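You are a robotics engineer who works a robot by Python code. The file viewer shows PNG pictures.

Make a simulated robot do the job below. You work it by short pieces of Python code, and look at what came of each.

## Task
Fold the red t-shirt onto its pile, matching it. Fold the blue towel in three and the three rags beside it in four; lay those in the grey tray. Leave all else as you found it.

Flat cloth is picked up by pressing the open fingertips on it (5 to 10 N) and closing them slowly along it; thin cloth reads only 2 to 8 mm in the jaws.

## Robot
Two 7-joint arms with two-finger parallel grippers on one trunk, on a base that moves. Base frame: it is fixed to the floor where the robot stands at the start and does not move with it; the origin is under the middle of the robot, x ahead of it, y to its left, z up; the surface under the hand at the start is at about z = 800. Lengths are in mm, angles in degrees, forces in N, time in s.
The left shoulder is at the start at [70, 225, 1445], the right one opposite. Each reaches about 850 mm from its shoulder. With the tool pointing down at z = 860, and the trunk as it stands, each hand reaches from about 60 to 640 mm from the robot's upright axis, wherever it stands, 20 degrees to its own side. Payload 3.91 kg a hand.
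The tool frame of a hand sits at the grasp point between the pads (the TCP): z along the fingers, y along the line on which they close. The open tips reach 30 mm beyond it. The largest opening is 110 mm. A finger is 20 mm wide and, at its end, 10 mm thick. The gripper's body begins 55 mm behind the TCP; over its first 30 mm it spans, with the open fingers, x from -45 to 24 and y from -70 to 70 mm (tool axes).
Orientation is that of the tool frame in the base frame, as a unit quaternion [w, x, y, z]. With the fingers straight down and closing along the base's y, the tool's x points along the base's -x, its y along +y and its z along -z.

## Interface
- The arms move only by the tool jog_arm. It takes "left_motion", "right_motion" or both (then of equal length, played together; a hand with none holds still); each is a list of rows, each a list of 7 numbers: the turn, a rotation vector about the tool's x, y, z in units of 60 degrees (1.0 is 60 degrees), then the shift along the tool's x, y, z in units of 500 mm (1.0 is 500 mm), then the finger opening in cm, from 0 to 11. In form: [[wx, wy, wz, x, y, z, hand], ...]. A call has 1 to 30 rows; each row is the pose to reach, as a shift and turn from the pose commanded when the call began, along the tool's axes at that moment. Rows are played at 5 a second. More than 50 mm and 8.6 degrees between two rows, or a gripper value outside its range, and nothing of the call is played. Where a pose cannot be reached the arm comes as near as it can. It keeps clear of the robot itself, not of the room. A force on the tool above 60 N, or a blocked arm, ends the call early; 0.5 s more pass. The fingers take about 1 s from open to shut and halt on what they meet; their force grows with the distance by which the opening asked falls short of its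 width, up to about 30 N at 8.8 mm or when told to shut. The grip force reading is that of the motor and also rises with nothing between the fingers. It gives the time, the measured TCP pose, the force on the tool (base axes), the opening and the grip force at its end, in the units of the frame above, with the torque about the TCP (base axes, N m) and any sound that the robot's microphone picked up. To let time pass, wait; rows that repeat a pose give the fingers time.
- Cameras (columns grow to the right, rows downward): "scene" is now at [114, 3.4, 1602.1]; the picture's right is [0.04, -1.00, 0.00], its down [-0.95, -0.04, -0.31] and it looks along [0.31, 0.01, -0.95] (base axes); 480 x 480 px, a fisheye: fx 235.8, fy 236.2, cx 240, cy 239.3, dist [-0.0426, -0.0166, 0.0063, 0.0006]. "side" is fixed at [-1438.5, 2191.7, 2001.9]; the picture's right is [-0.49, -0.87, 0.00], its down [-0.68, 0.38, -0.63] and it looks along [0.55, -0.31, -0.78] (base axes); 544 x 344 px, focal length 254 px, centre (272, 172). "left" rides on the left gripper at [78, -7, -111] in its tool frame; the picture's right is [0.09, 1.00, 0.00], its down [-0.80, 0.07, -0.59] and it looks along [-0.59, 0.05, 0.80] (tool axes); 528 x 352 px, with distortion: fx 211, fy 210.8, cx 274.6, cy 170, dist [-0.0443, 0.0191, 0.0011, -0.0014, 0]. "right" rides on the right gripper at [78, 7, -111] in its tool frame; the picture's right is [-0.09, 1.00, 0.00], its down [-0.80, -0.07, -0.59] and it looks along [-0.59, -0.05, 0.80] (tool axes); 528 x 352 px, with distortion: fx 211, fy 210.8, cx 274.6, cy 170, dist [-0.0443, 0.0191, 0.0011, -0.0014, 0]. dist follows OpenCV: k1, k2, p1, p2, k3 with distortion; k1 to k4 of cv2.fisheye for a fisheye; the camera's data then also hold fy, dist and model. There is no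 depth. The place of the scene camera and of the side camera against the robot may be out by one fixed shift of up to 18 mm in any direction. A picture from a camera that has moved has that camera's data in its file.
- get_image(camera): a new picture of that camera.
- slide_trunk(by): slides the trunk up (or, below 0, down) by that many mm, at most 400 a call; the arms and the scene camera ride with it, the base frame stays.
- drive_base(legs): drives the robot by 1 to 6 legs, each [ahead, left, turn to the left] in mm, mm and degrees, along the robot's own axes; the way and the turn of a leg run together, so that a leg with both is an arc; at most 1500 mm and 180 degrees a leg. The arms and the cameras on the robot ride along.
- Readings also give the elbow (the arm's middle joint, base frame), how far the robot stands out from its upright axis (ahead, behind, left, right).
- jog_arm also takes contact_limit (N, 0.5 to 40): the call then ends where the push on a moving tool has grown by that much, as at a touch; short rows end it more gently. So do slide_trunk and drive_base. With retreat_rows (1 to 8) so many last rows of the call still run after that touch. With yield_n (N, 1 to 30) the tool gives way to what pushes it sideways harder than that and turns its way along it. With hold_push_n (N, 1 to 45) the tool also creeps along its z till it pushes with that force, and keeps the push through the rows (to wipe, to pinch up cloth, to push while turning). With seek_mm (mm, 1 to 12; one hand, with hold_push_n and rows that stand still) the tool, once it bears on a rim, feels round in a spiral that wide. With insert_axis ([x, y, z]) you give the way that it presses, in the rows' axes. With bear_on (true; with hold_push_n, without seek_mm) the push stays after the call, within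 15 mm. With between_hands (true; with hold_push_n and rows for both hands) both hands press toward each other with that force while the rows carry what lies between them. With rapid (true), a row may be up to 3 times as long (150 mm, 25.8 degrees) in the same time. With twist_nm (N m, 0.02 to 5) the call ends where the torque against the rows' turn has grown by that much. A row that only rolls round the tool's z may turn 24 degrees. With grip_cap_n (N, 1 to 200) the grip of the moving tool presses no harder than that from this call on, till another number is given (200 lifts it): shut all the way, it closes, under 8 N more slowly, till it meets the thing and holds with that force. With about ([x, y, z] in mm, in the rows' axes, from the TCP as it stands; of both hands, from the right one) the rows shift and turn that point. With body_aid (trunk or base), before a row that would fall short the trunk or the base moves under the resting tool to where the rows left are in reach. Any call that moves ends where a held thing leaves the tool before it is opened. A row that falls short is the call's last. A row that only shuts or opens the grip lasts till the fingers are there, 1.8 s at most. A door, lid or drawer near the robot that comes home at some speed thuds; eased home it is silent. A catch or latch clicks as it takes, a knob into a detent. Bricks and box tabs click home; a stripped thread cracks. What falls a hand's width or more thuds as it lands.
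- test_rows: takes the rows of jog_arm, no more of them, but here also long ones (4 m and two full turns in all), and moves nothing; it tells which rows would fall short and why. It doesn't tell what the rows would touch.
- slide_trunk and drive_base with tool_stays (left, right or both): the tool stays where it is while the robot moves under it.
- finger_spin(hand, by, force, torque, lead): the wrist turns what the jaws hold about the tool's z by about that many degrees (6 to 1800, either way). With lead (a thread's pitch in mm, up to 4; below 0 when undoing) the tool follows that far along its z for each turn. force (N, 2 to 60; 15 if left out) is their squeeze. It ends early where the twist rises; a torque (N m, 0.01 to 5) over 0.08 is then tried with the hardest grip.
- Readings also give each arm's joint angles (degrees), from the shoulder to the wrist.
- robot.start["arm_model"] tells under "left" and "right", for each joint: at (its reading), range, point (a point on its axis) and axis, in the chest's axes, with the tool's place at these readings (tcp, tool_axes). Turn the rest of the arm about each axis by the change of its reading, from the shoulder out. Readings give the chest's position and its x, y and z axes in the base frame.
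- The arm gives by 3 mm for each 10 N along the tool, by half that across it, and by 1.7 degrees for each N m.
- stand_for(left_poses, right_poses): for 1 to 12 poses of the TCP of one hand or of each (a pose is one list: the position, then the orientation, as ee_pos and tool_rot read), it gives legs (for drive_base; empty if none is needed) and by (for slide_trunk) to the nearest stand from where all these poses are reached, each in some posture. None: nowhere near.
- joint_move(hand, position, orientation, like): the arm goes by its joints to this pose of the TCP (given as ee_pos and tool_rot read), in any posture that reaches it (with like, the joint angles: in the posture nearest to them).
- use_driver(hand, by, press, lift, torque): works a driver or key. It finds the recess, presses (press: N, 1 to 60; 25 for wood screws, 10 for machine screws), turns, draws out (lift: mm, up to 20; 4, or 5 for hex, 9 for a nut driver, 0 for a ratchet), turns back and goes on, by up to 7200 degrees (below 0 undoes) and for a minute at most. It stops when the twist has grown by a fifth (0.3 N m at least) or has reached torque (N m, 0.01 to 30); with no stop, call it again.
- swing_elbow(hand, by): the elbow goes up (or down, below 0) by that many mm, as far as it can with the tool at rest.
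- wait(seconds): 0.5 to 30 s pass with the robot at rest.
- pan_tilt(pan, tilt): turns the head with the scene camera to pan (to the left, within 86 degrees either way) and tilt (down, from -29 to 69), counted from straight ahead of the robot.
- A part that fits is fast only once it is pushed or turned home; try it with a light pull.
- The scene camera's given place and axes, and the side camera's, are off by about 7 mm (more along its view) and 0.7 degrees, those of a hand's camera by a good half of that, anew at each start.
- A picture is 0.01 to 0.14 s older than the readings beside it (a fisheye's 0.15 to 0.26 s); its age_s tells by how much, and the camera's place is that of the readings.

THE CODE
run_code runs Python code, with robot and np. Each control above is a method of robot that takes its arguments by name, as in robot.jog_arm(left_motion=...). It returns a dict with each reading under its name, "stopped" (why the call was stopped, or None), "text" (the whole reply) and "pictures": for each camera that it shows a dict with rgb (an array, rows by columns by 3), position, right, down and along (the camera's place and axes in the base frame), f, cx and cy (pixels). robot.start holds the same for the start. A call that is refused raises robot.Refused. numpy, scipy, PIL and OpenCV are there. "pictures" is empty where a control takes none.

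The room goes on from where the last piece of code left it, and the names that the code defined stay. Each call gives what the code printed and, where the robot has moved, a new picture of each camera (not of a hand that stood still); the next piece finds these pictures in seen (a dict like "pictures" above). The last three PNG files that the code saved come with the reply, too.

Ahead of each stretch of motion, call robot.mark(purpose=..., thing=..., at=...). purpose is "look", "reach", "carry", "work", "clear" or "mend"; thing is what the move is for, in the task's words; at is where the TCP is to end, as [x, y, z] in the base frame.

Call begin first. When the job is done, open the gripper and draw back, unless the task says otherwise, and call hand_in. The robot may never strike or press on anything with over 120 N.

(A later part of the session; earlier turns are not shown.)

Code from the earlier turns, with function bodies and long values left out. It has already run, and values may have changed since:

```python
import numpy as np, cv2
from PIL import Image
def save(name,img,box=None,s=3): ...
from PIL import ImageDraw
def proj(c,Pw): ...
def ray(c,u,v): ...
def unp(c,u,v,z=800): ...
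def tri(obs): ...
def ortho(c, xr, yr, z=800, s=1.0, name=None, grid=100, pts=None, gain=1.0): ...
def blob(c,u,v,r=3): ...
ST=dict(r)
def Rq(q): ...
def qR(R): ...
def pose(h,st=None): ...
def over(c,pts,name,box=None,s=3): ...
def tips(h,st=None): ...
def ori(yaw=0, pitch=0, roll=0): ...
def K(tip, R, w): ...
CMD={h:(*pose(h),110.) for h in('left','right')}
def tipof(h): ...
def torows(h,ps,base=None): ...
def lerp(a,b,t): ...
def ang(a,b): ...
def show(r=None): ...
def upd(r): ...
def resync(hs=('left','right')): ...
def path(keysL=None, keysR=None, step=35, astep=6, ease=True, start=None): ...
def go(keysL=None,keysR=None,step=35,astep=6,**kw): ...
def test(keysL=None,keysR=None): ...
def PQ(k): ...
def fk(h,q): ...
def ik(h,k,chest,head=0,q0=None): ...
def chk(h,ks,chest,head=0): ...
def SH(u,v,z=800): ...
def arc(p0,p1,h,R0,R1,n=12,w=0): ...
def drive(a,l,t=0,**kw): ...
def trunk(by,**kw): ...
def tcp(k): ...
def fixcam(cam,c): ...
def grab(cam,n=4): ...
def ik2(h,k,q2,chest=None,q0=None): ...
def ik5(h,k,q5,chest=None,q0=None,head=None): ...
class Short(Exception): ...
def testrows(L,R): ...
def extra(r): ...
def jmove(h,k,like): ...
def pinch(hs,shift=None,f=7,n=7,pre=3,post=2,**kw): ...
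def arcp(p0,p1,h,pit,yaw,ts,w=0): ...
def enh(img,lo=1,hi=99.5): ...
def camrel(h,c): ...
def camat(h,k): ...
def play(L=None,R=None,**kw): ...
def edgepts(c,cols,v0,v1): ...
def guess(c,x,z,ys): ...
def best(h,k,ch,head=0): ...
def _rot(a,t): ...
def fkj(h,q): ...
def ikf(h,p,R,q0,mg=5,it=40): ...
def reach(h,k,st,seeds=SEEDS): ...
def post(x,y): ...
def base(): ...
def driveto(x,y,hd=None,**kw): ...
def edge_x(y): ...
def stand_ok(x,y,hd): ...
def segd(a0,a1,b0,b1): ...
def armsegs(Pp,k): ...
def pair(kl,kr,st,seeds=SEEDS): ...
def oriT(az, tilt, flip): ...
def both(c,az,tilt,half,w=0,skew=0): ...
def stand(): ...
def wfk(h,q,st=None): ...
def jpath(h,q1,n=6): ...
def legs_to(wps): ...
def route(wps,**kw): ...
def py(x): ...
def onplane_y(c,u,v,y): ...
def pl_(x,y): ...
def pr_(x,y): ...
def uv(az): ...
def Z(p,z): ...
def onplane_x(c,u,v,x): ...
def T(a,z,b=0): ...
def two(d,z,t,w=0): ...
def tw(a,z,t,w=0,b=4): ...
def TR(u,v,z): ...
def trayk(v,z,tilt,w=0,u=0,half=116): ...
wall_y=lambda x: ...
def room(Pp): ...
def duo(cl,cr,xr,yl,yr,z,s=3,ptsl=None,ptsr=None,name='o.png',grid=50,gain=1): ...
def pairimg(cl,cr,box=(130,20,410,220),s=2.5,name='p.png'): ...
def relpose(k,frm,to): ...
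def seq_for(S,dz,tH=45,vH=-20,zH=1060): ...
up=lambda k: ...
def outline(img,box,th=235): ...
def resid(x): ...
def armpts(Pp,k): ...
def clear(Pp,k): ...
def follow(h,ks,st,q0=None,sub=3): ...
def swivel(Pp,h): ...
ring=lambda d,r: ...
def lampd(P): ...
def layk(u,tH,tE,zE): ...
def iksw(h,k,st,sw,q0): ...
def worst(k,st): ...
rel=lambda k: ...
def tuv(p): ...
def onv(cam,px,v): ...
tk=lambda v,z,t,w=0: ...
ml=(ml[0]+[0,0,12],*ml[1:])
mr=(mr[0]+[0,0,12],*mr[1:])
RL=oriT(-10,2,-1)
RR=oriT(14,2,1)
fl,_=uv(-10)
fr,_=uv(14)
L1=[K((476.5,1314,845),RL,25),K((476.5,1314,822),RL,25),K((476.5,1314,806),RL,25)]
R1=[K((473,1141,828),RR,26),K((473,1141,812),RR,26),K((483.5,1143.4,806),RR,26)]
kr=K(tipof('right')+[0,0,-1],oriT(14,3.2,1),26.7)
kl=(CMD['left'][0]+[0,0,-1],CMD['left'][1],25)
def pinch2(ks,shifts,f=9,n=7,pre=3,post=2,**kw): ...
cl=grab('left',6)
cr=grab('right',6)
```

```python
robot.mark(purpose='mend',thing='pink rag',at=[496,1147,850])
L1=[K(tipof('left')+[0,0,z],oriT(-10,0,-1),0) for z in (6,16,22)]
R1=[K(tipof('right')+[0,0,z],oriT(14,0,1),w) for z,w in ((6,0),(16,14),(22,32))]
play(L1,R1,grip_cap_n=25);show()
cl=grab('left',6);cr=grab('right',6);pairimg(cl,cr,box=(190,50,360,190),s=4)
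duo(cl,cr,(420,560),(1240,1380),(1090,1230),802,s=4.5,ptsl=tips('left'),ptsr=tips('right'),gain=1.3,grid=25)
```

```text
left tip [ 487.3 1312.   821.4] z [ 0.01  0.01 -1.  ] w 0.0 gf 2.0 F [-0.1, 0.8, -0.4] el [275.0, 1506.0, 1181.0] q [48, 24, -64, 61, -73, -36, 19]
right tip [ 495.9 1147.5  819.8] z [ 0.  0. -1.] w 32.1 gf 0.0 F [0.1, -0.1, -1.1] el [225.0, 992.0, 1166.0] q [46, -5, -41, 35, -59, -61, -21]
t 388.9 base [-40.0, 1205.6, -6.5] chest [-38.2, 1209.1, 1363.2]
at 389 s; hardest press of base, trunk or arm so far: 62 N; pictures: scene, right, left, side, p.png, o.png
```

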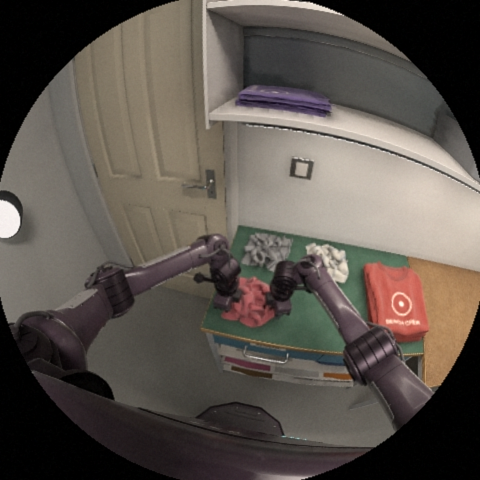

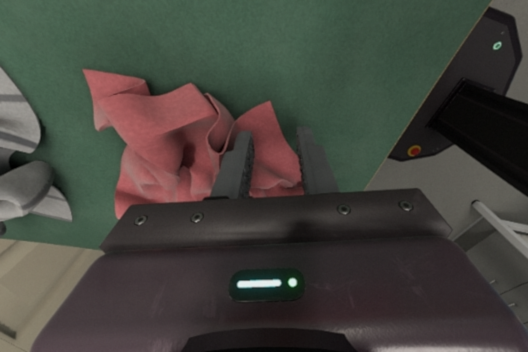

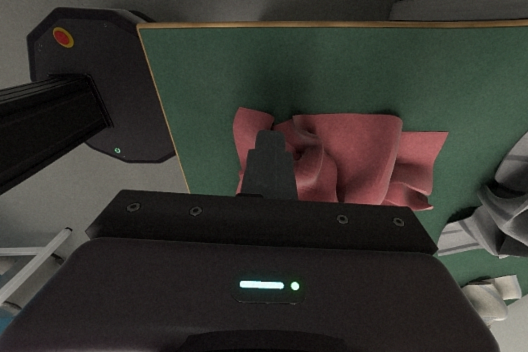

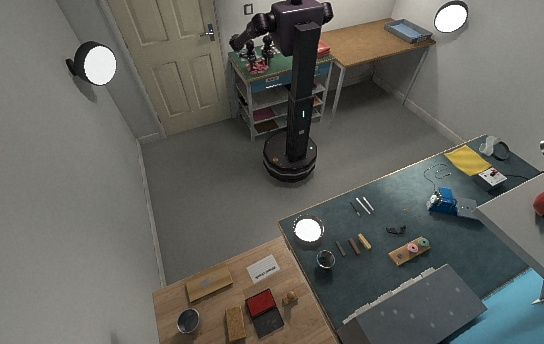

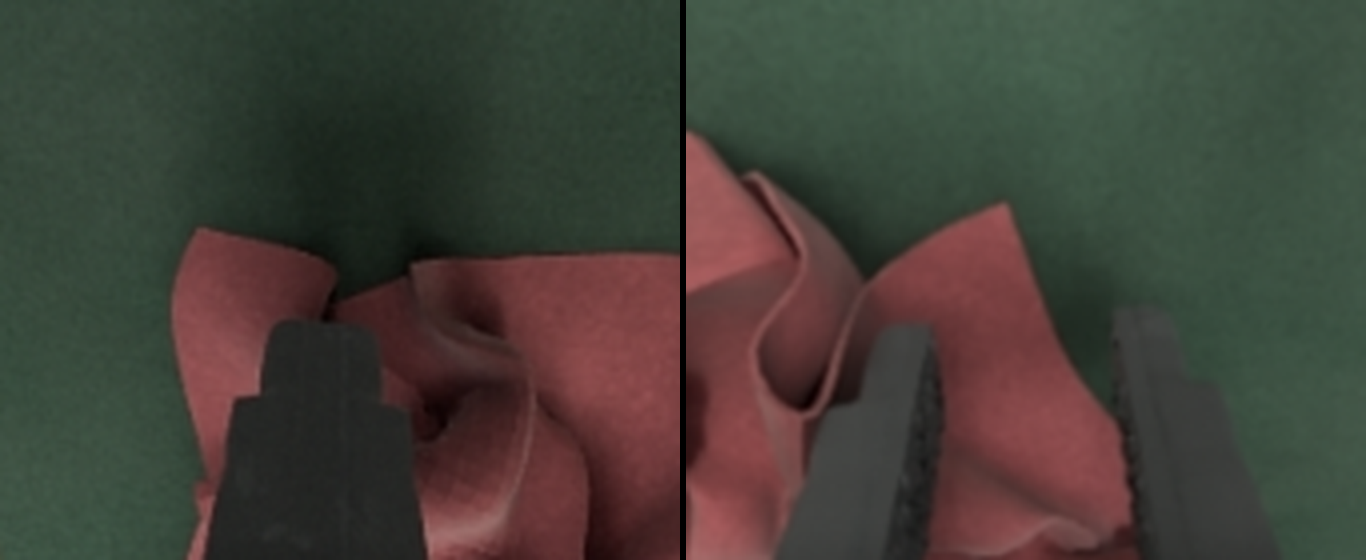

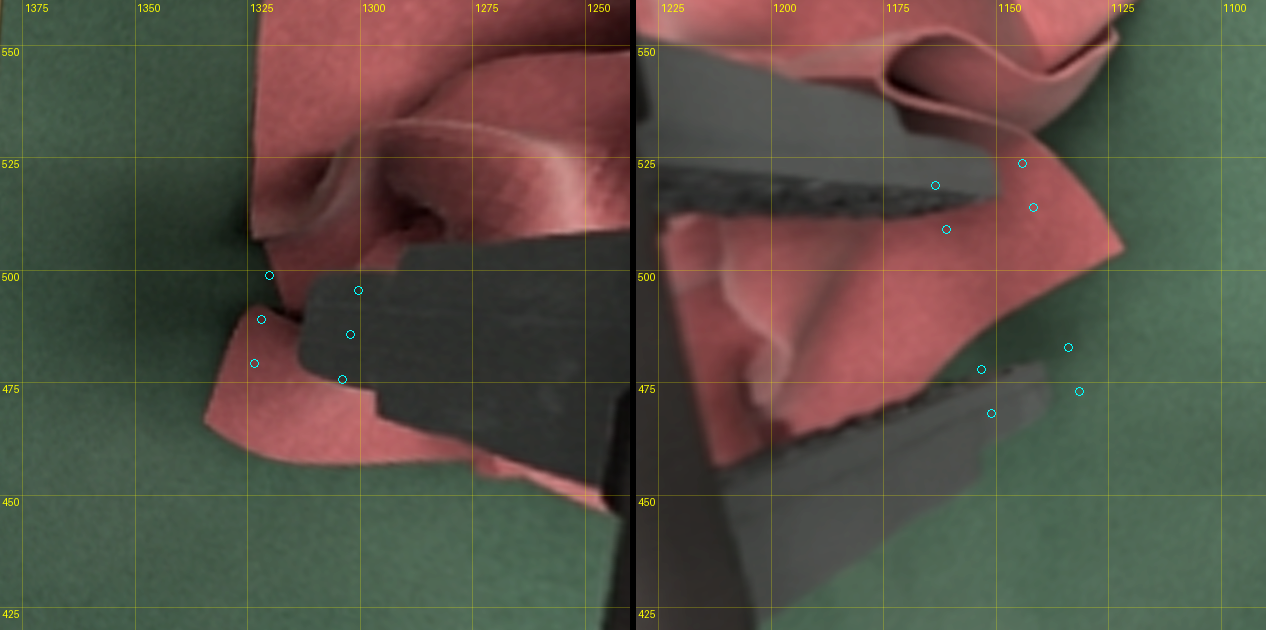

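```python
robot.mark(purpose='mend',thing='pink rag',at=[502,1152,831])
kl=K((473,1315,826),oriT(-8,3,-1),42);kr=K((501,1152,822),oriT(95,0,1),32)
mr=K((496,1150,838),oriT(55,0,1),32);ml=K((480,1313,830),oriT(-9,1.5,-1),25)
f=follow('right',[CMD['right'],mr,kr],stand(),q0=ST['right_joint angles'],sub=3);print(f[-1][0].round(),f[-1][1])
go([ml,kl],[mr,kr],step=20,astep=8);show()
cl=grab('left',6);cr=grab('right',6);pairimg(cl,cr,box=(190,50,360,190),s=4)
duo(cl,cr,(420,560),(1240,1380),(1090,1230),802,s=4.5,ptsl=tips('left'),ptsr=tips('right'),gain=1.3,grid=25)
```

```text
[ 53.  -8. -52.  25. -62. -49. -95.] 0.3519635852233938
left tip [ 472.9 1314.8  825.4] z [ 0.06 -0.   -1.  ] w 42.1 gf 0.1 F [1.6, -1.3, 1.8] el [260.0, 1530.0, 1176.0] q [44, 29, -63, 70, -72, -38, 24]
right tip [ 501.6 1150.8  821.6] z [ 0.  0. -1.] w 32.1 gf 0.1 F [0.0, 0.1, -0.1] el [253.0, 1007.0, 1205.0] q [56, -8, -62, 24, -65, -41, -88]
t 392.5 base [-40.0, 1205.6, -6.5] chest [-38.3, 1209.3, 1363.2]
at 393 s; hardest press of base, trunk or arm so far: 62 N; pictures: scene, right, left, side, p.png, o.png
```

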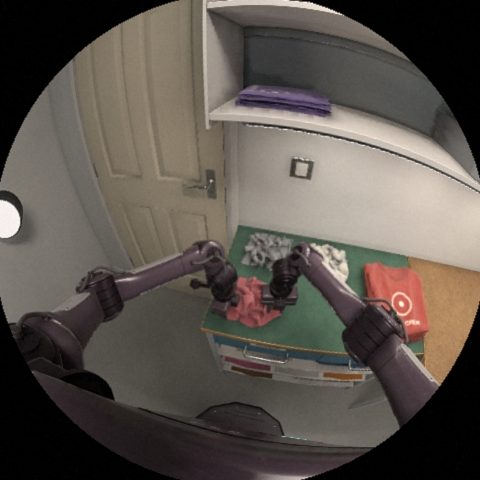

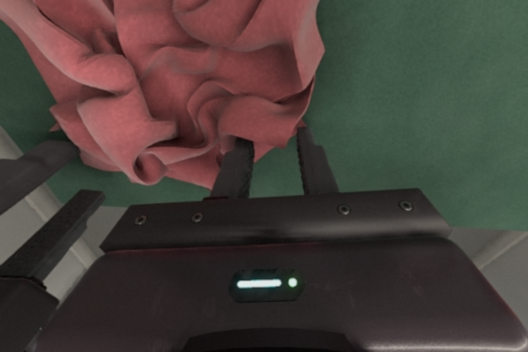

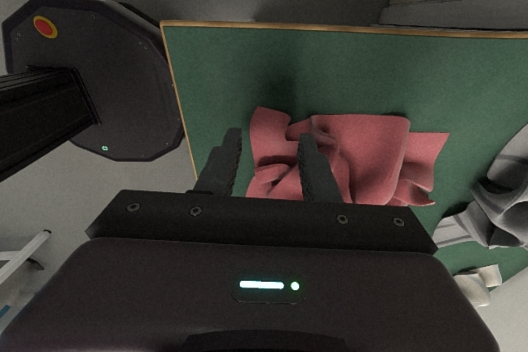

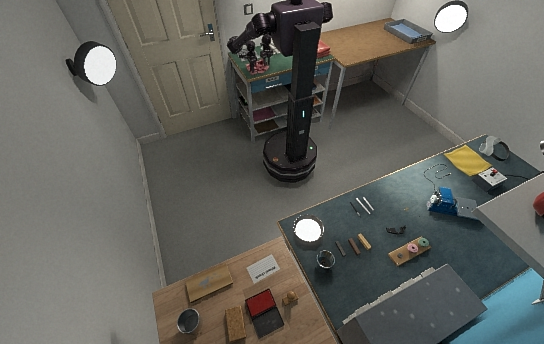

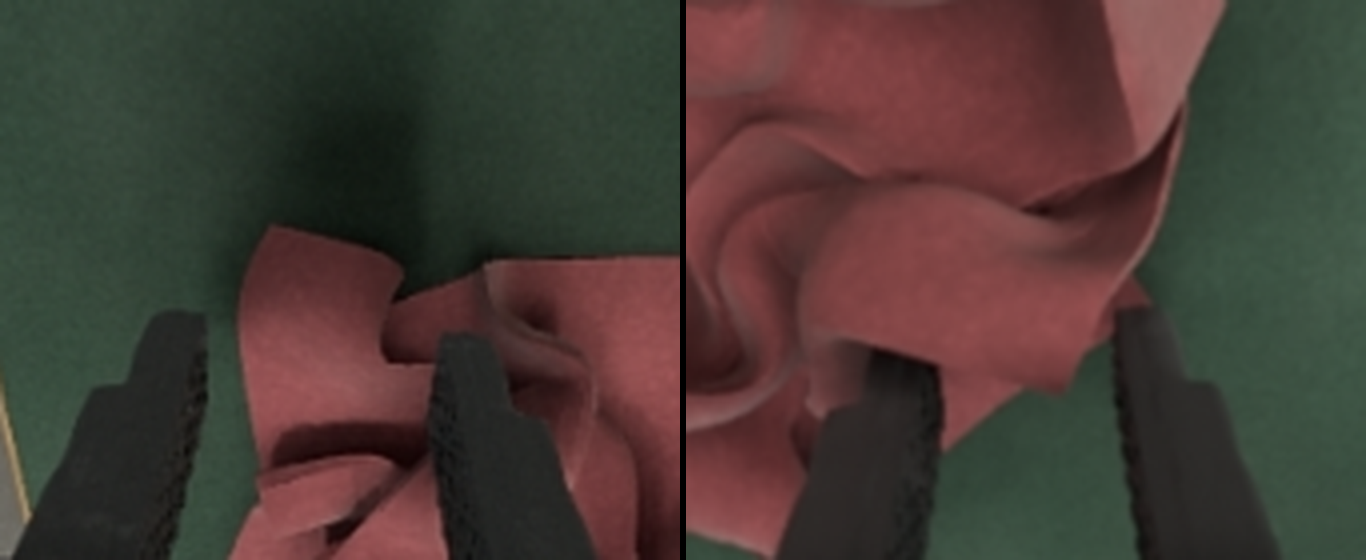

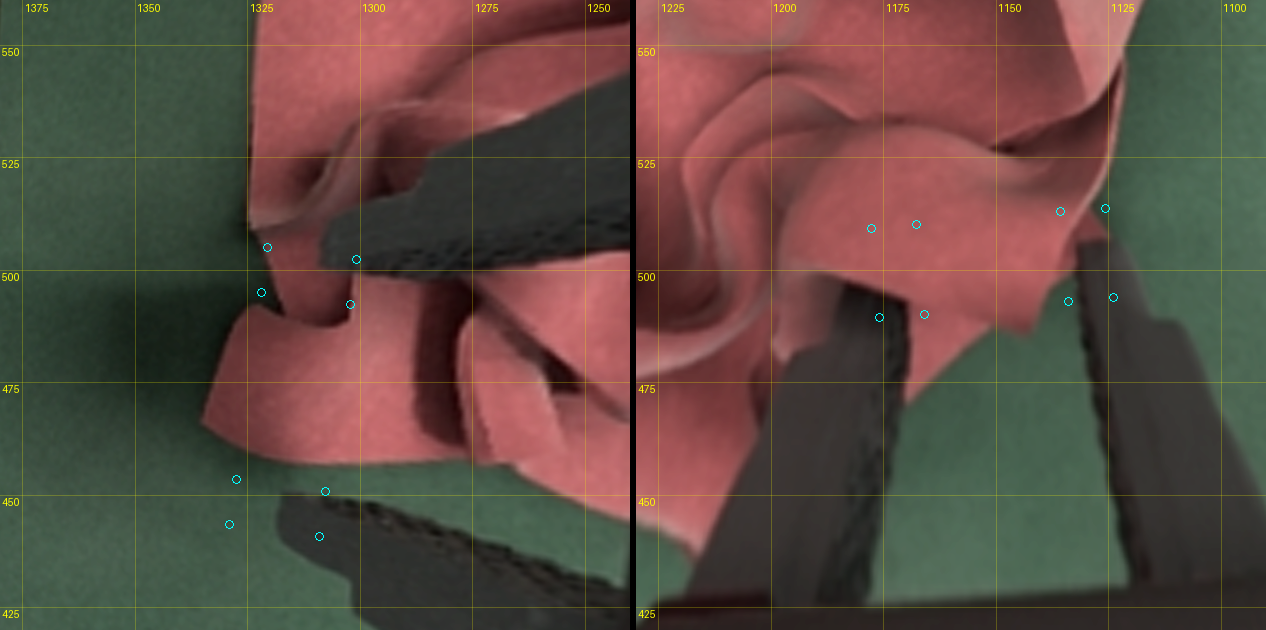

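```python
robot.mark(purpose='mend',thing='pink rag',at=[502,1152,831])
trunk(-15)
kl=K((473.5,1317,806),oriT(-8,4.5,-1),42);kr=K((501.5,1151,804),oriT(95,0,1),32)
print(testrows([kl,K((473.5,1317,797),kl[1],42)],[kr,K((501.5,1151,795),kr[1],32)]));show()
```

```text
every row is in reach
left tip [ 472.5 1314.6  811.2] z [ 0.06 -0.01 -1.  ] w 42.1 gf 0.1 F [1.3, -1.6, 0.3] el [260.0, 1530.0, 1161.0] q [44, 29, -63, 70, -72, -38, 24]
right tip [ 500.7 1150.6  807.5] z [ 0.  0. -1.] w 32.1 gf 0.0 F [-0.1, 0.6, -0.6] el [252.0, 1004.0, 1188.0] q [55, -7, -60, 26, -65, -42, -88]
t 393.4 base [-40.0, 1205.6, -6.5] chest [-38.6, 1209.2, 1348.2]
at 393 s; hardest press of base, trunk or arm so far: 62 N; pictures: scene, right, left, side
```

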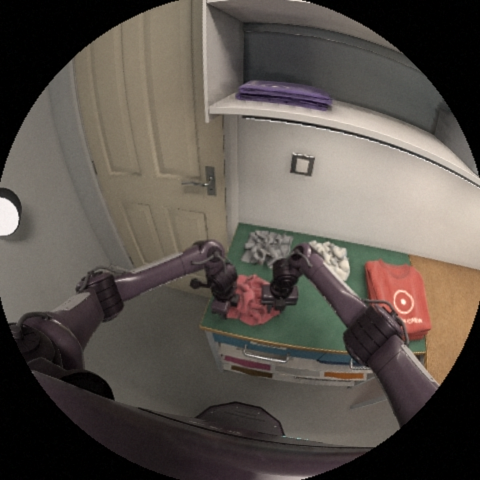

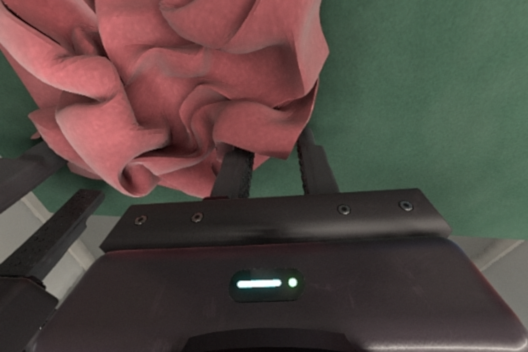

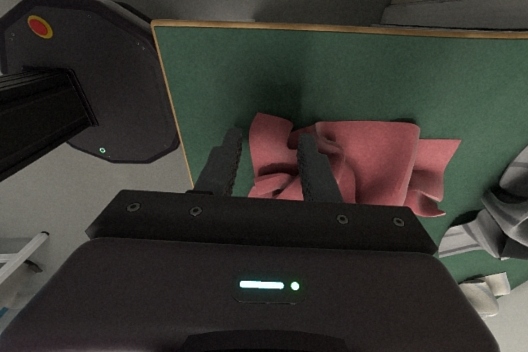

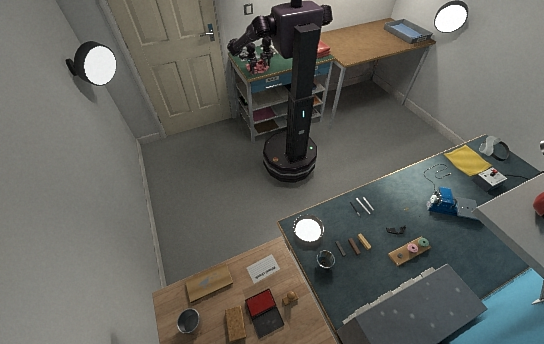

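```python
cr0=cr;cr=grab('right',6);cl=grab('left',6)
pairimg(cr0,cr,box=(200,100,330,190),s=5)
```

```text
at 393 s; hardest press of base, trunk or arm so far: 62 N; pictures: p.png
```

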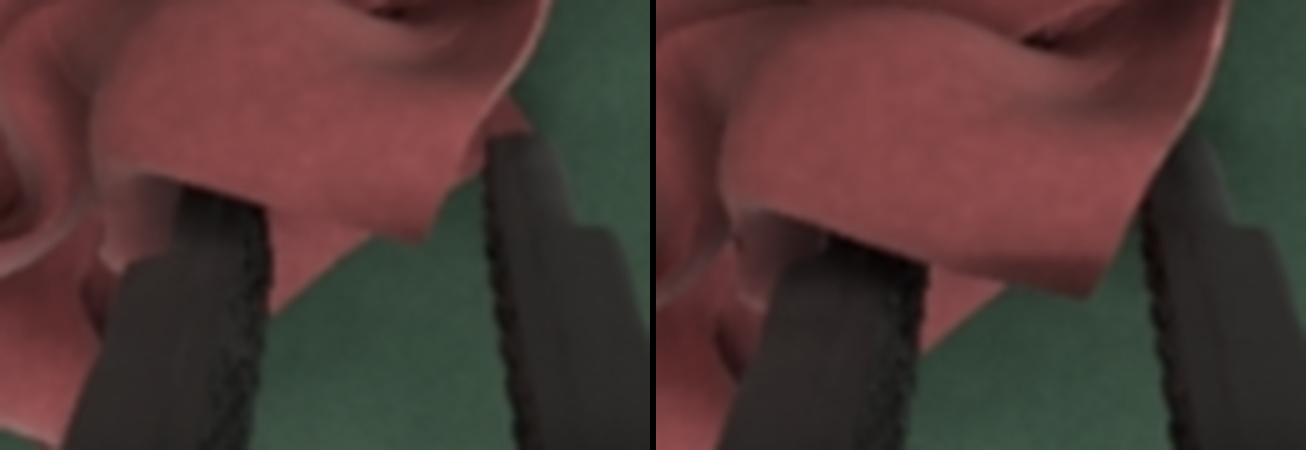

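```python
print(tri([(cr0,284.5,148),(cr,286.3,159.2)]).round(1),[unp(cr,286.3,159.2,z).round(1) for z in (830,840,850)],np.round(tips('right'),1).tolist())
```

```text
[ 516.6 1144.3  854.3] [array([ 500.7, 1142.3,  830. ]), array([ 507.3, 1142.9,  840. ]), array([ 513.9, 1143.6,  850. ])] [[489.4, 1165.7, 807.5], [488.5, 1175.7, 807.5], [492.1, 1133.8, 807.5], [493.0, 1123.8, 807.5], [509.3, 1167.5, 807.5], [508.4, 1177.4, 807.5], [512.1, 1135.5, 807.5], [512.9, 1125.5, 807.5]]
at 393 s; hardest press of base, trunk or arm so far: 62 N; pictures: none, as the robot has not moved
```

```python
kl=K((473.5,1317,806),oriT(-8,4.5,-1),42);kr=K((500.5,1151,804),oriT(95,0,1),32);fl,_=uv(-8)
pinch2({'left':kl,'right':kr},{'left':fl*12,'right':(0,0,0)},f=9,n=8,pre=4);show()
cl=grab('left',6);cr=grab('right',6);pairimg(cl,cr,box=(190,50,360,190),s=4)
```

```text
left tip [ 485.7 1315.1  802.1] z [ 0.08 -0.01 -1.  ] w 11.1 gf 22.5 F [-3.6, 1.9, 7.5] el [262.0, 1525.0, 1161.0] q [45, 28, -64, 67, -68, -38, 19]
right tip [ 501.9 1152.9  802.1] z [ 0.01  0.01 -1.  ] w 1.9 gf 27.7 F [1.0, 2.3, 8.3] el [253.0, 1012.0, 1191.0] q [56, -9, -60, 22, -62, -40, -91]
t 396.4 base [-40.0, 1205.6, -6.5] chest [-41.2, 1209.4, 1348.2]
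at 396 s; hardest press of base, trunk or arm so far: 62 N; pictures: scene, right, left, side, p.png
```

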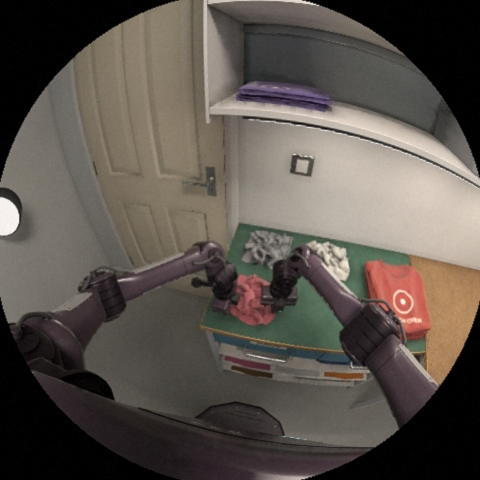

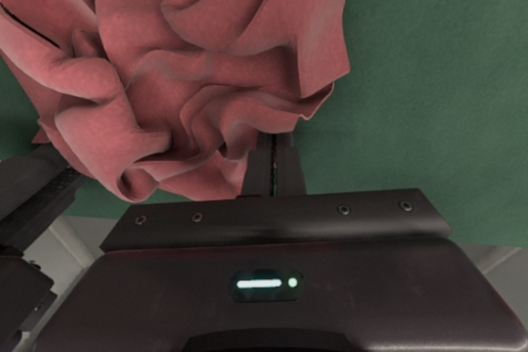

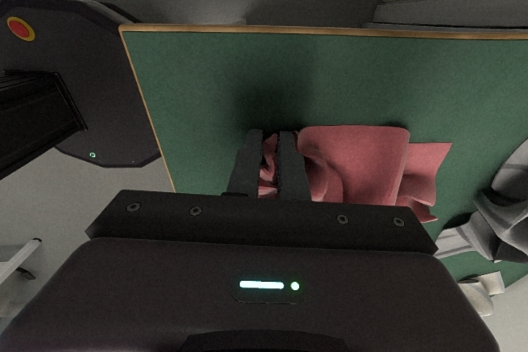

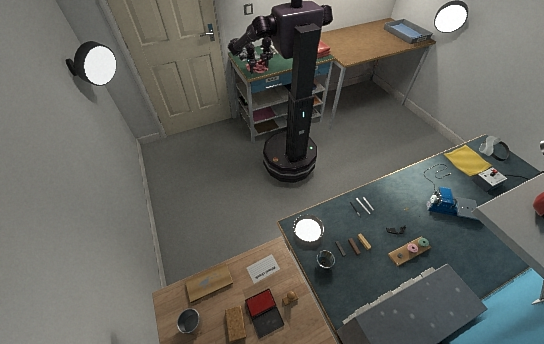

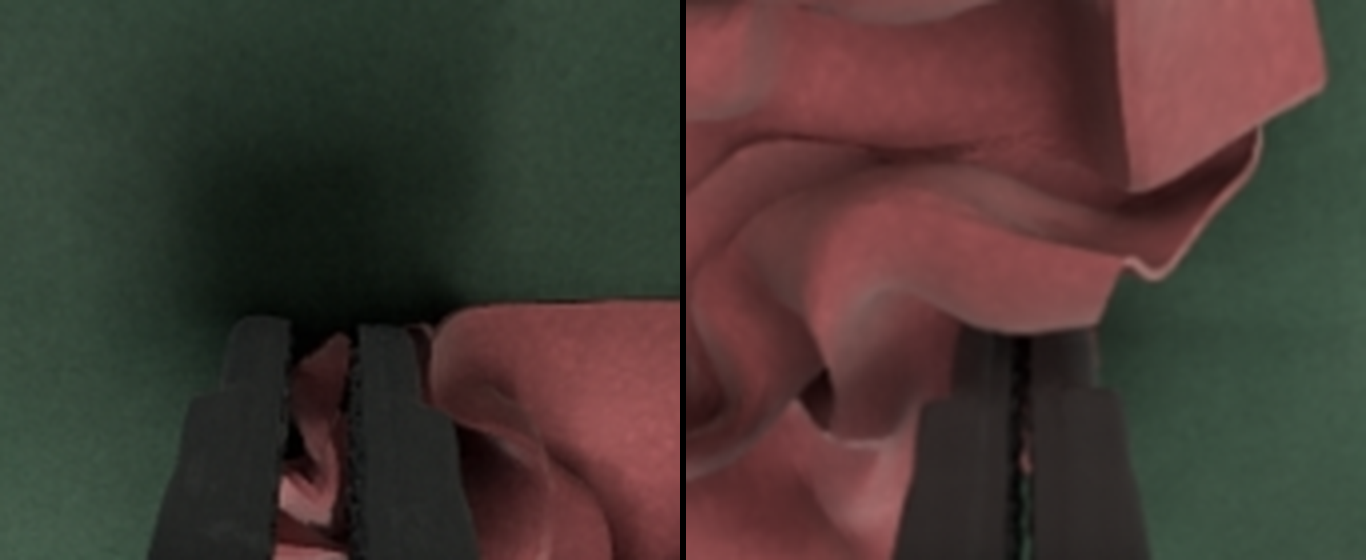

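```python
robot.mark(purpose='carry',thing='pink rag',at=[520,1150,1150])
trunk(95);show()
cl=grab('left',6);cr=grab('right',6);pairimg(cl,cr,box=(150,30,400,200),s=2.8)
c=grab('scene',6);save('a.png',c['rgb'],(190,240,320,350),8)
```

```text
left tip [ 486.1 1315.5  893.1] z [ 0.08 -0.01 -1.  ] w 11.1 gf 22.0 F [0.2, 0.5, -3.0] el [262.0, 1525.0, 1254.0] q [45, 28, -64, 67, -68, -38, 19]
right tip [ 501.7 1151.8  891.1] z [-0.    0.01 -1.  ] w 1.9 gf 28.2 F [-0.5, 1.5, 0.8] el [252.0, 1014.0, 1285.1] q [56, -9, -62, 21, -62, -40, -91]
t 398.1 base [-40.0, 1205.6, -6.5] chest [-37.8, 1209.4, 1442.5]
at 399 s; hardest press of base, trunk or arm so far: 62 N; pictures: scene, right, left, side, p.png, a.png
```

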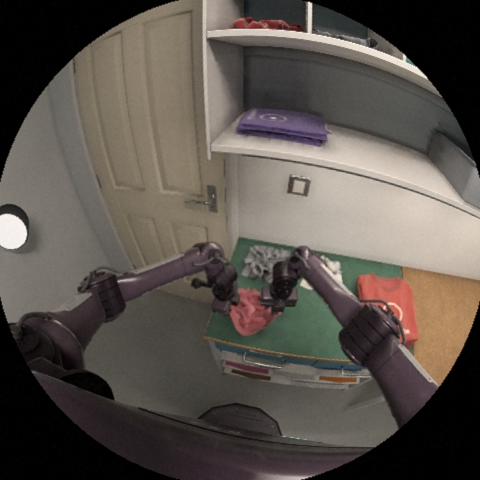

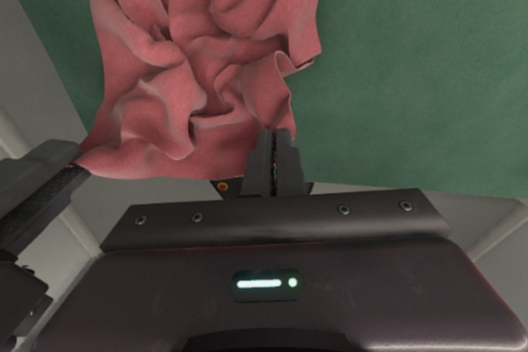

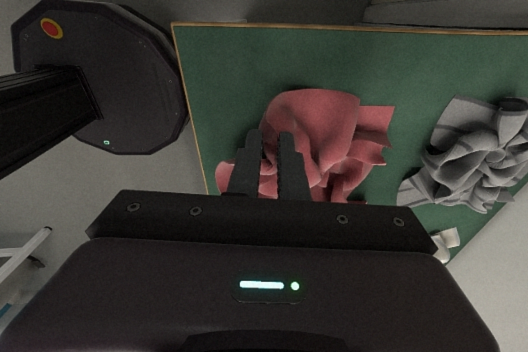

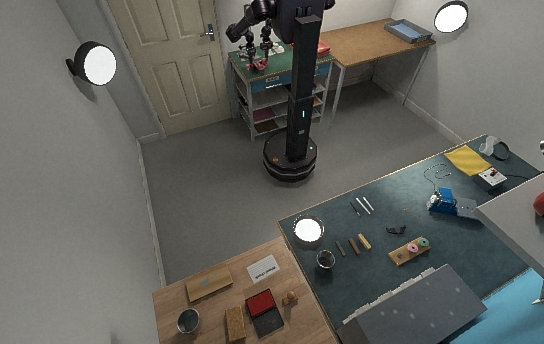

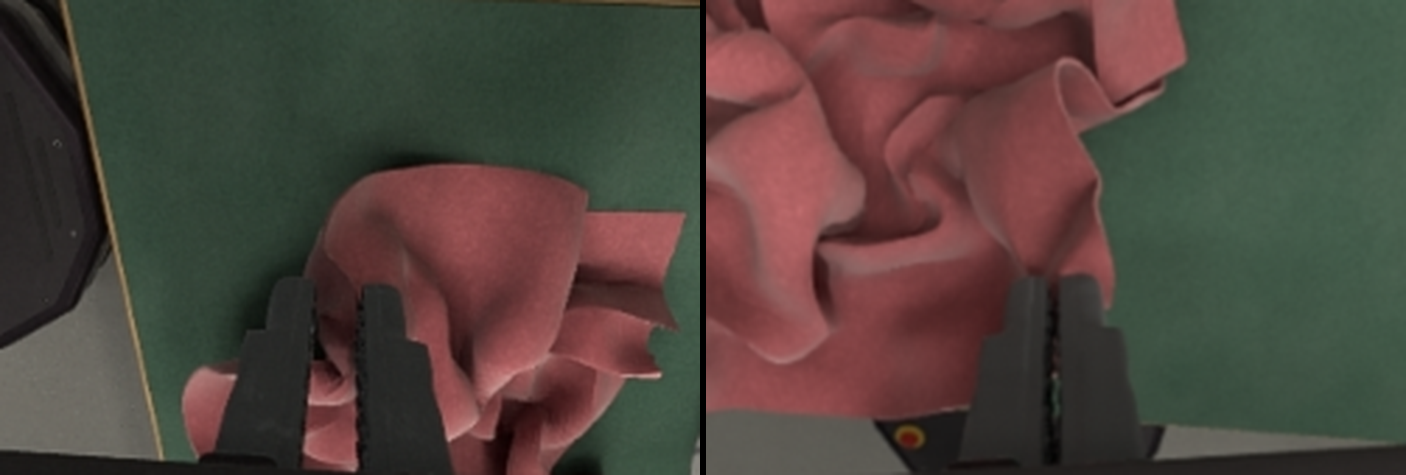

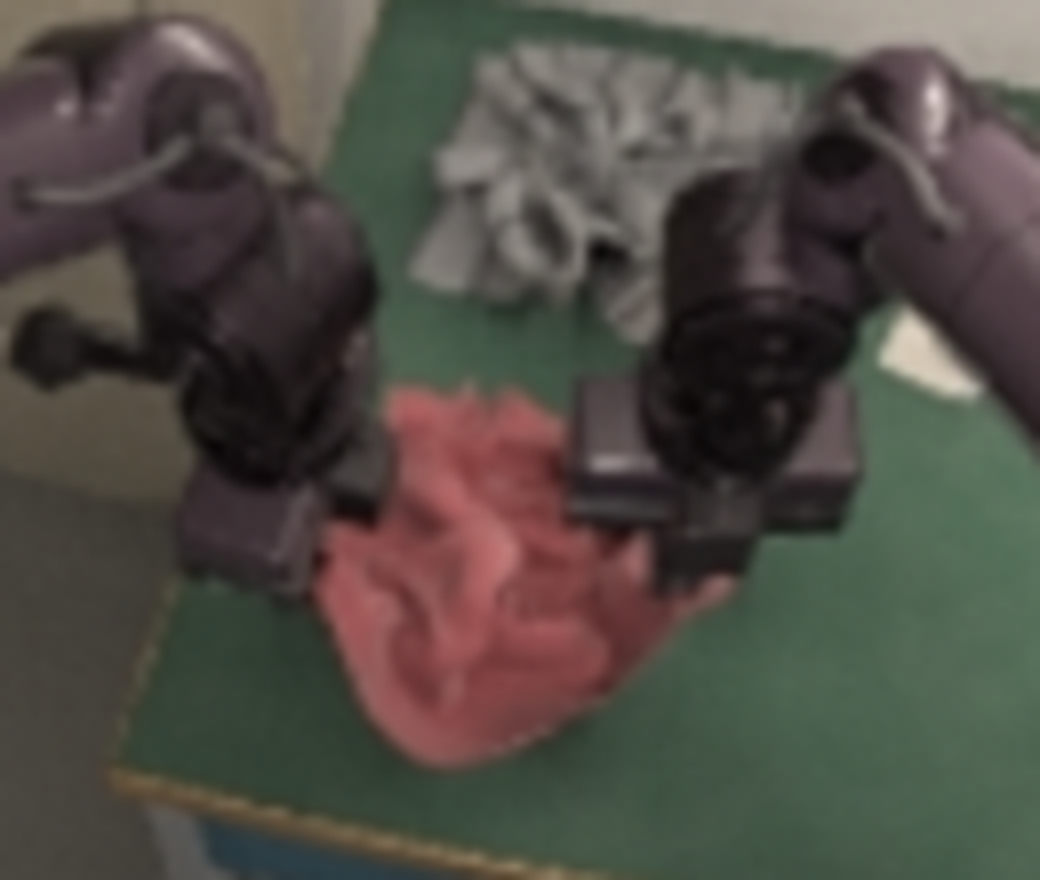

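```python
def oriP(azc,pitch,flip,az0=-5): return _rot((0,0,1),np.radians(az0))@_rot((0,1,0),np.radians(-pitch))@oriT(azc,0,flip)
def two(c,pitch,half,azl,azr,w=0,az0=-5,dz=0,dx=0):
    f,n=uv(az0);c=np.asarray(c,float);e=np.array([0,0,dz/2])+f*dx/2
    return K(c+n*half+e,oriP(azl,pitch,-1,az0),w),K(c-n*half-e,oriP(azr,pitch,1,az0),w)
ks=[two((500,1222,990),15,105,0,72),two((515,1200,1090),38,122,0,52),two((530,1180,1180),58,130,0,45)]
L,R=path([k[0] for k in ks],[k[1] for k in ks],step=26,astep=6);print(len(L),testrows(L,R))
for h,i in(('left',0),('right',1)):
    f=follow(h,[CMD[h]]+[k[i] for k in ks],stand(),q0=ST[h+'_joint angles'],sub=3);print(h,f[-1][0].round(),max(x[1] for x in f),f[-1][2][3].round(),min(clear(x[2],x[3])[2] for x in f))
```

```text
16 every row is in reach
left [ 51.  58. -71. 123. -23. -65.  11.] 0.2670358880567012 [ 221. 1652. 1339.] 164.91643799451649
right [ 49.  46. -69. 119. -21. -71. -40.] 0.41107093675231754 [ 154.  758. 1303.] 165.00366125299476
at 399 s; hardest press of base, trunk or arm so far: 62 N; pictures: scene, side
```

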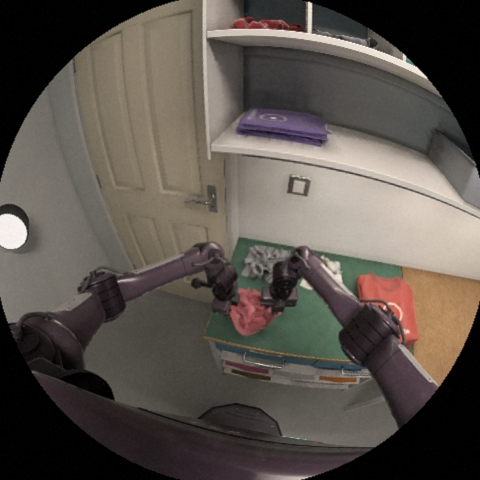

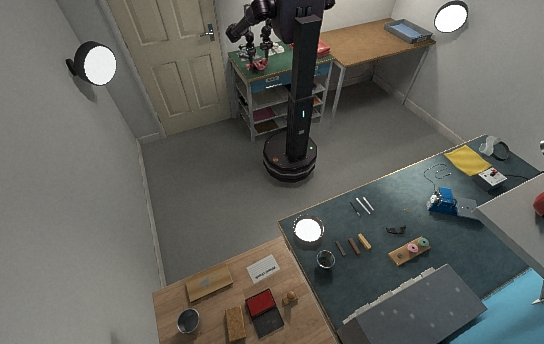

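```python
ks=[two((500,1222,990),15,103,0,72),two((515,1200,1090),38,118,0,52),two((530,1180,1180),58,125,0,45)]
go([k[0] for k in ks],[k[1] for k in ks],step=26,astep=6);show()
cl=grab('left',3);cr=grab('right',3);pairimg(cl,cr,box=(0,0,528,260),s=1.35)
c=grab('scene',4);save('a.png',c['rgb'],(170,170,350,330),6)
s_=grab('side',6);save('s.png',s_['rgb'],(215,0,305,80),11)
```

```text
left tip [ 542.2 1305.1 1180.6] z [ 0.84 -0.07 -0.53] w 10.3 gf 20.1 F [-1.4, -0.6, -1.2] el [221.0, 1648.0, 1336.0] q [51, 57, -69, 123, -26, -66, 14]
right tip [ 518.1 1057.1 1181.7] z [ 0.84 -0.08 -0.53] w 1.9 gf 28.1 F [-1.3, 2.5, -0.1] el [166.0, 762.0, 1315.0] q [55, 44, -72, 118, -31, -72, -29]
t 403.0 base [-40.0, 1205.6, -6.5] chest [-39.2, 1208.5, 1442.1]
at 405 s; hardest press of base, trunk or arm so far: 62 N; pictures: scene, right, left, side, p.png, a.png, s.png
```

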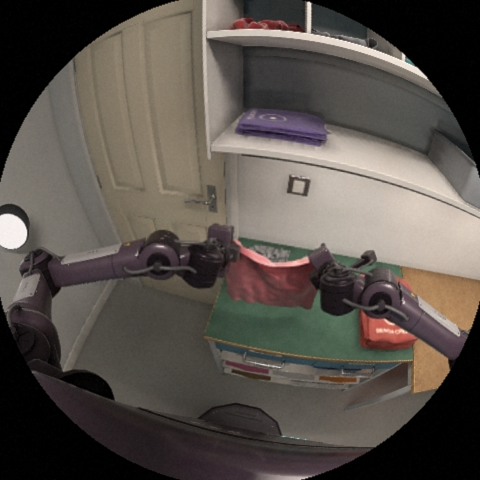

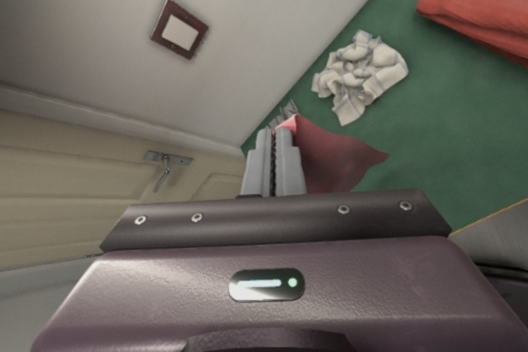

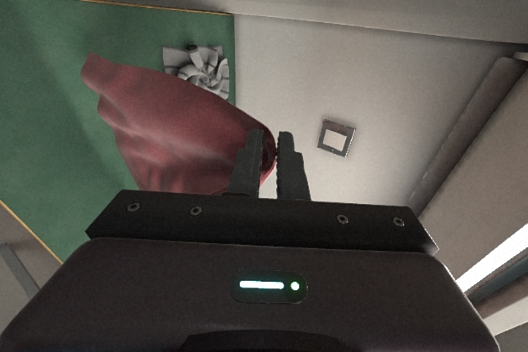

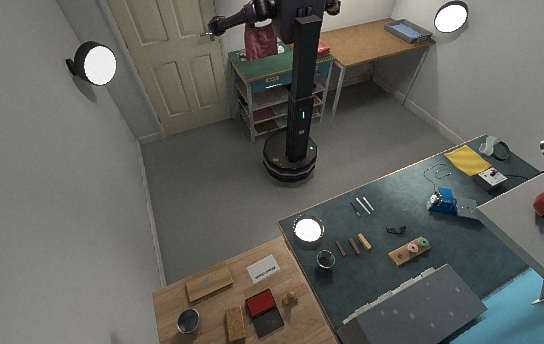

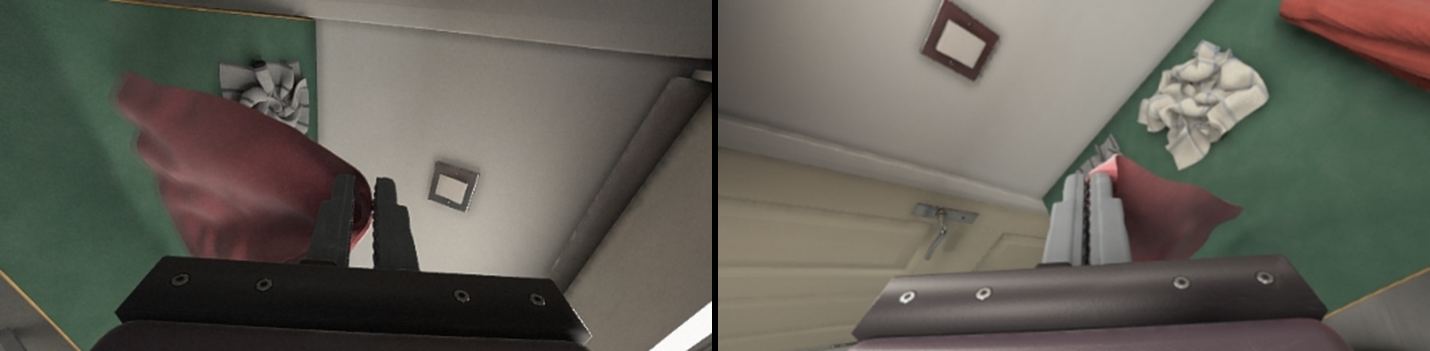

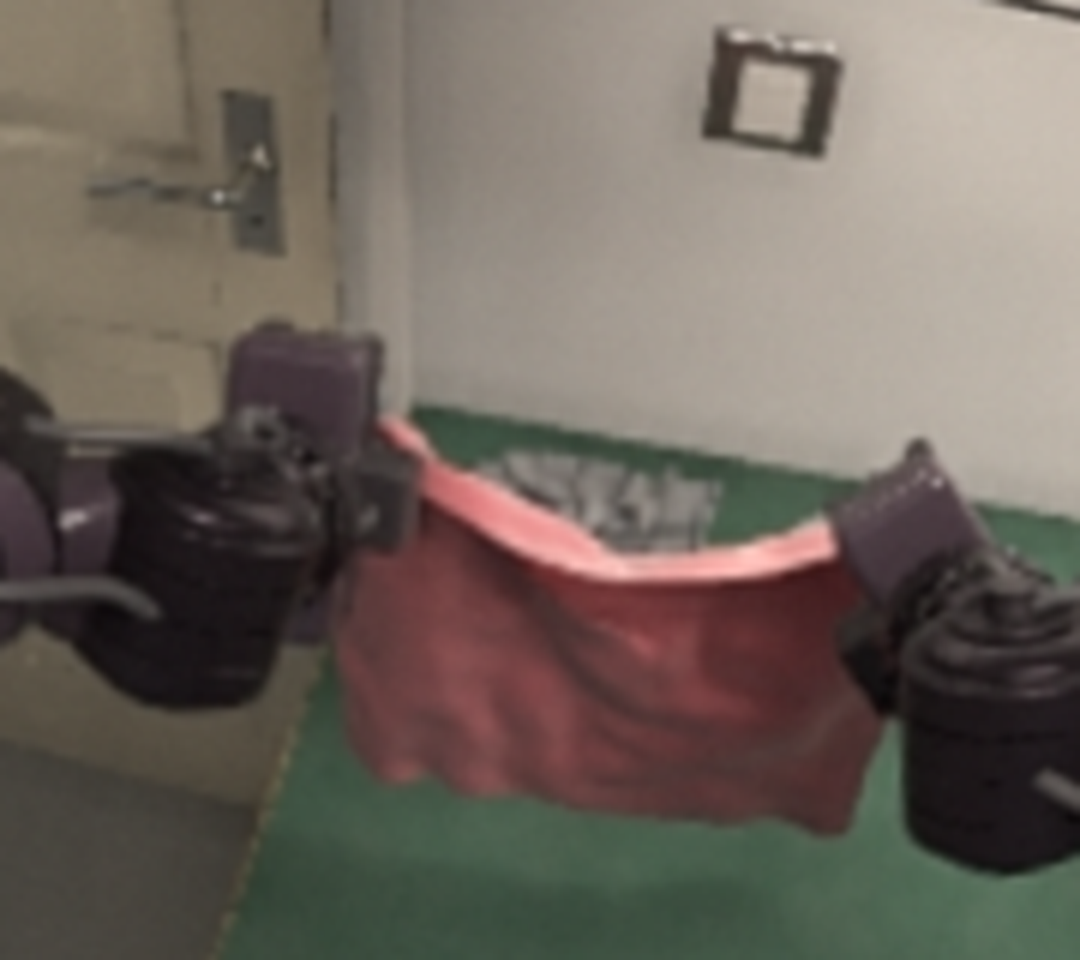

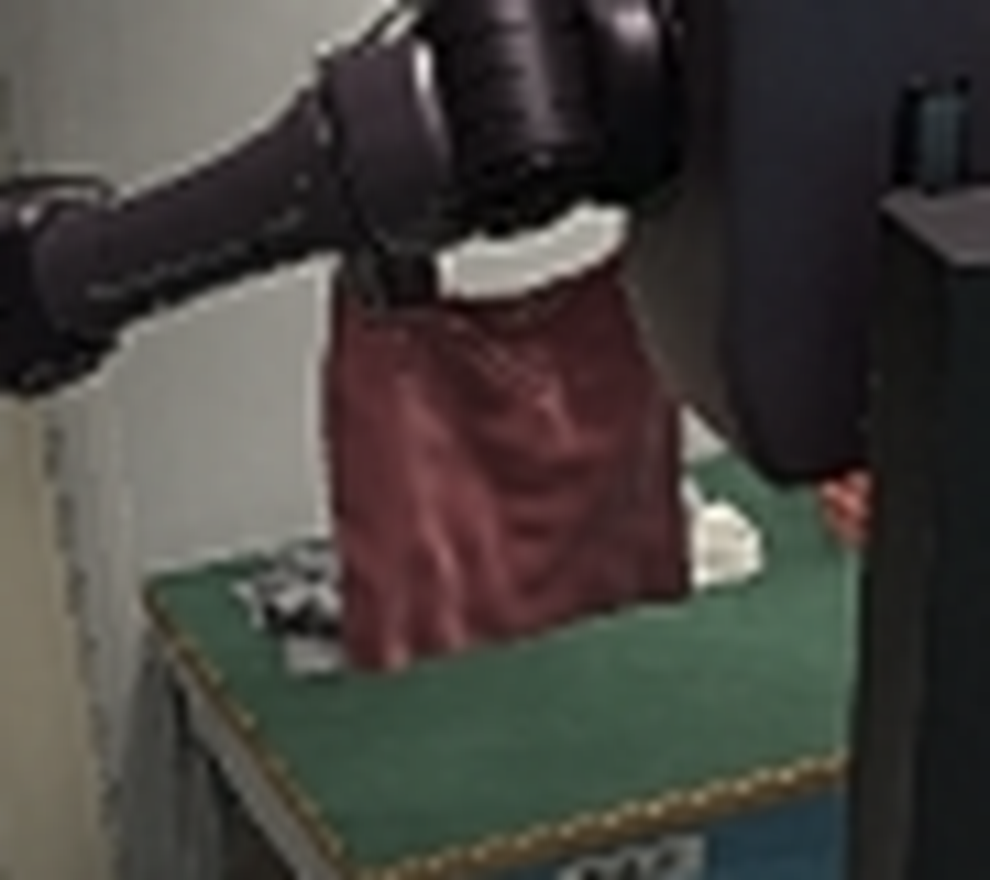

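```python
def vortho(cam,c0,az,br,zr,s=2,name='v.png',grid=50,gain=1.3,pts=None):
    f,n=uv(az);bs=np.arange(br[1],br[0],-1/s);zs=np.arange(zr[1],zr[0],-1/s);Zz,B=np.meshgrid(zs,bs,indexing='ij')
    Pw=np.array([c0[0],c0[1],0])+B[...,None]*n+Zz[...,None]*np.array([0,0,1.]);u,v,ok=proj(cam,Pw)
    o=cv2.remap(cam['rgb'],u.astype(np.float32),v.astype(np.float32),cv2.INTER_CUBIC);o[~ok]=0;o=np.clip(o*float(gain),0,255).astype(np.uint8)
    im=Image.fromarray(o);d=ImageDraw.Draw(im,'RGBA')
    for z in range(int(np.ceil(zr[0]/grid))*grid,int(zr[1])+1,grid): r=(zr[1]-z)*s;d.line([(0,r),(im.width,r)],fill=(255,255,0,60));d.text((2,r+1),str(z),fill=(255,255,0,255))
    for b in range(int(np.ceil(br[0]/grid))*grid,int(br[1])+1,grid): q=(br[1]-b)*s;d.line([(q,0),(q,im.height)],fill=(255,255,0,60));d.text((q+2,2),str(b),fill=(255,255,0,255))
    for p in (pts or []):
        q=(br[1]-(np.asarray(p)-[c0[0],c0[1],0])@n)*s;r=(zr[1]-p[2])*s;d.ellipse([q-4,r-4,q+4,r+4],outline=(0,255,255,255))
    if name: im.save(name)
    return im
def hang(extra=5,zr=(780,1230),s=1.6):
    c=grab('scene',4);s_=grab('side',6);m=(tipof('left')+tipof('right'))/2+uv(-5)[0]*extra;P=[tipof('left'),tipof('right')]
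    a=vortho(c,m,-5,(-220,220),zr,s,None,pts=P);b=vortho(s_,m,-5,(-220,220),zr,s,None,pts=P);im=Image.new('RGB',(a.width*2+6,a.height));im.paste(a,(0,0));im.paste(b,(a.width+6,0));im.save('v.png')
hang()
```

```text
at 405 s; hardest press of base, trunk or arm so far: 62 N; pictures: v.png
```

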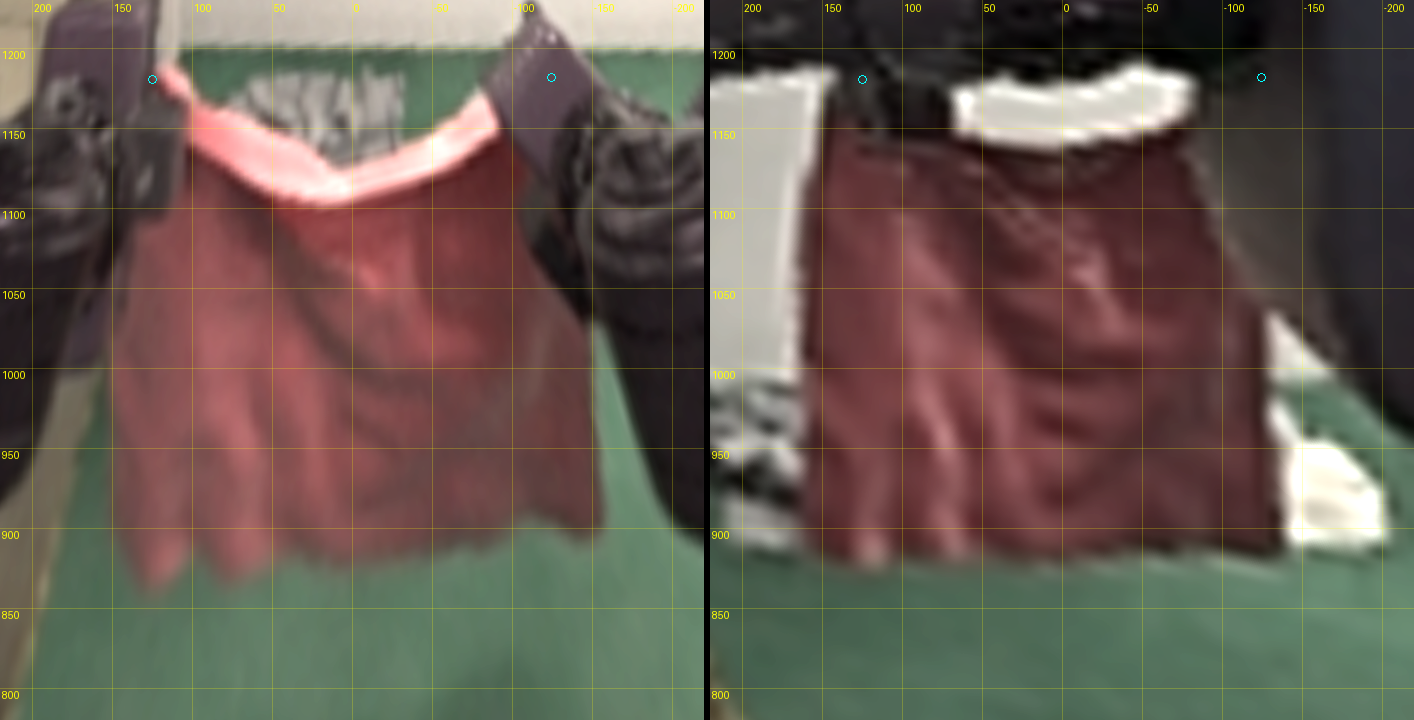

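```python
robot.mark(purpose='carry',thing='pink rag',at=[500,190,1200])
route([(-200,1000,-5),(-210,330,-5),(-70,100,-5)]);show()
def state():
    for h in('left','right'):
        p_,R_,Pp=wfk(h,np.array(ST[h+'_joint angles']));print(h,'clear',clear(Pp,(p_,R_)).round())
state()
```

```text
left tip [ 509.3  205.1 1180.7] z [ 0.84 -0.05 -0.53] w 10.3 gf 20.3 F [-0.5, 1.2, -1.7] el [181.0, 542.0, 1336.0] q [51, 57, -69, 123, -26, -66, 14]
right tip [ 490.4  -43.1 1181.2] z [ 0.84 -0.06 -0.53] w 1.9 gf 27.6 F [-1.8, 2.7, 0.9] el [144.0, -344.0, 1315.0] q [55, 44, -72, 118, -31, -72, -29]
t 412.4 base [-74.8, 98.0, -5.5] chest [-69.9, 97.4, 1442.1]
left clear [606. 785. 124.]
right clear [113. 216. 112.]
at 413 s; hardest press of base, trunk or arm so far: 62 N; pictures: scene, right, left, side
```

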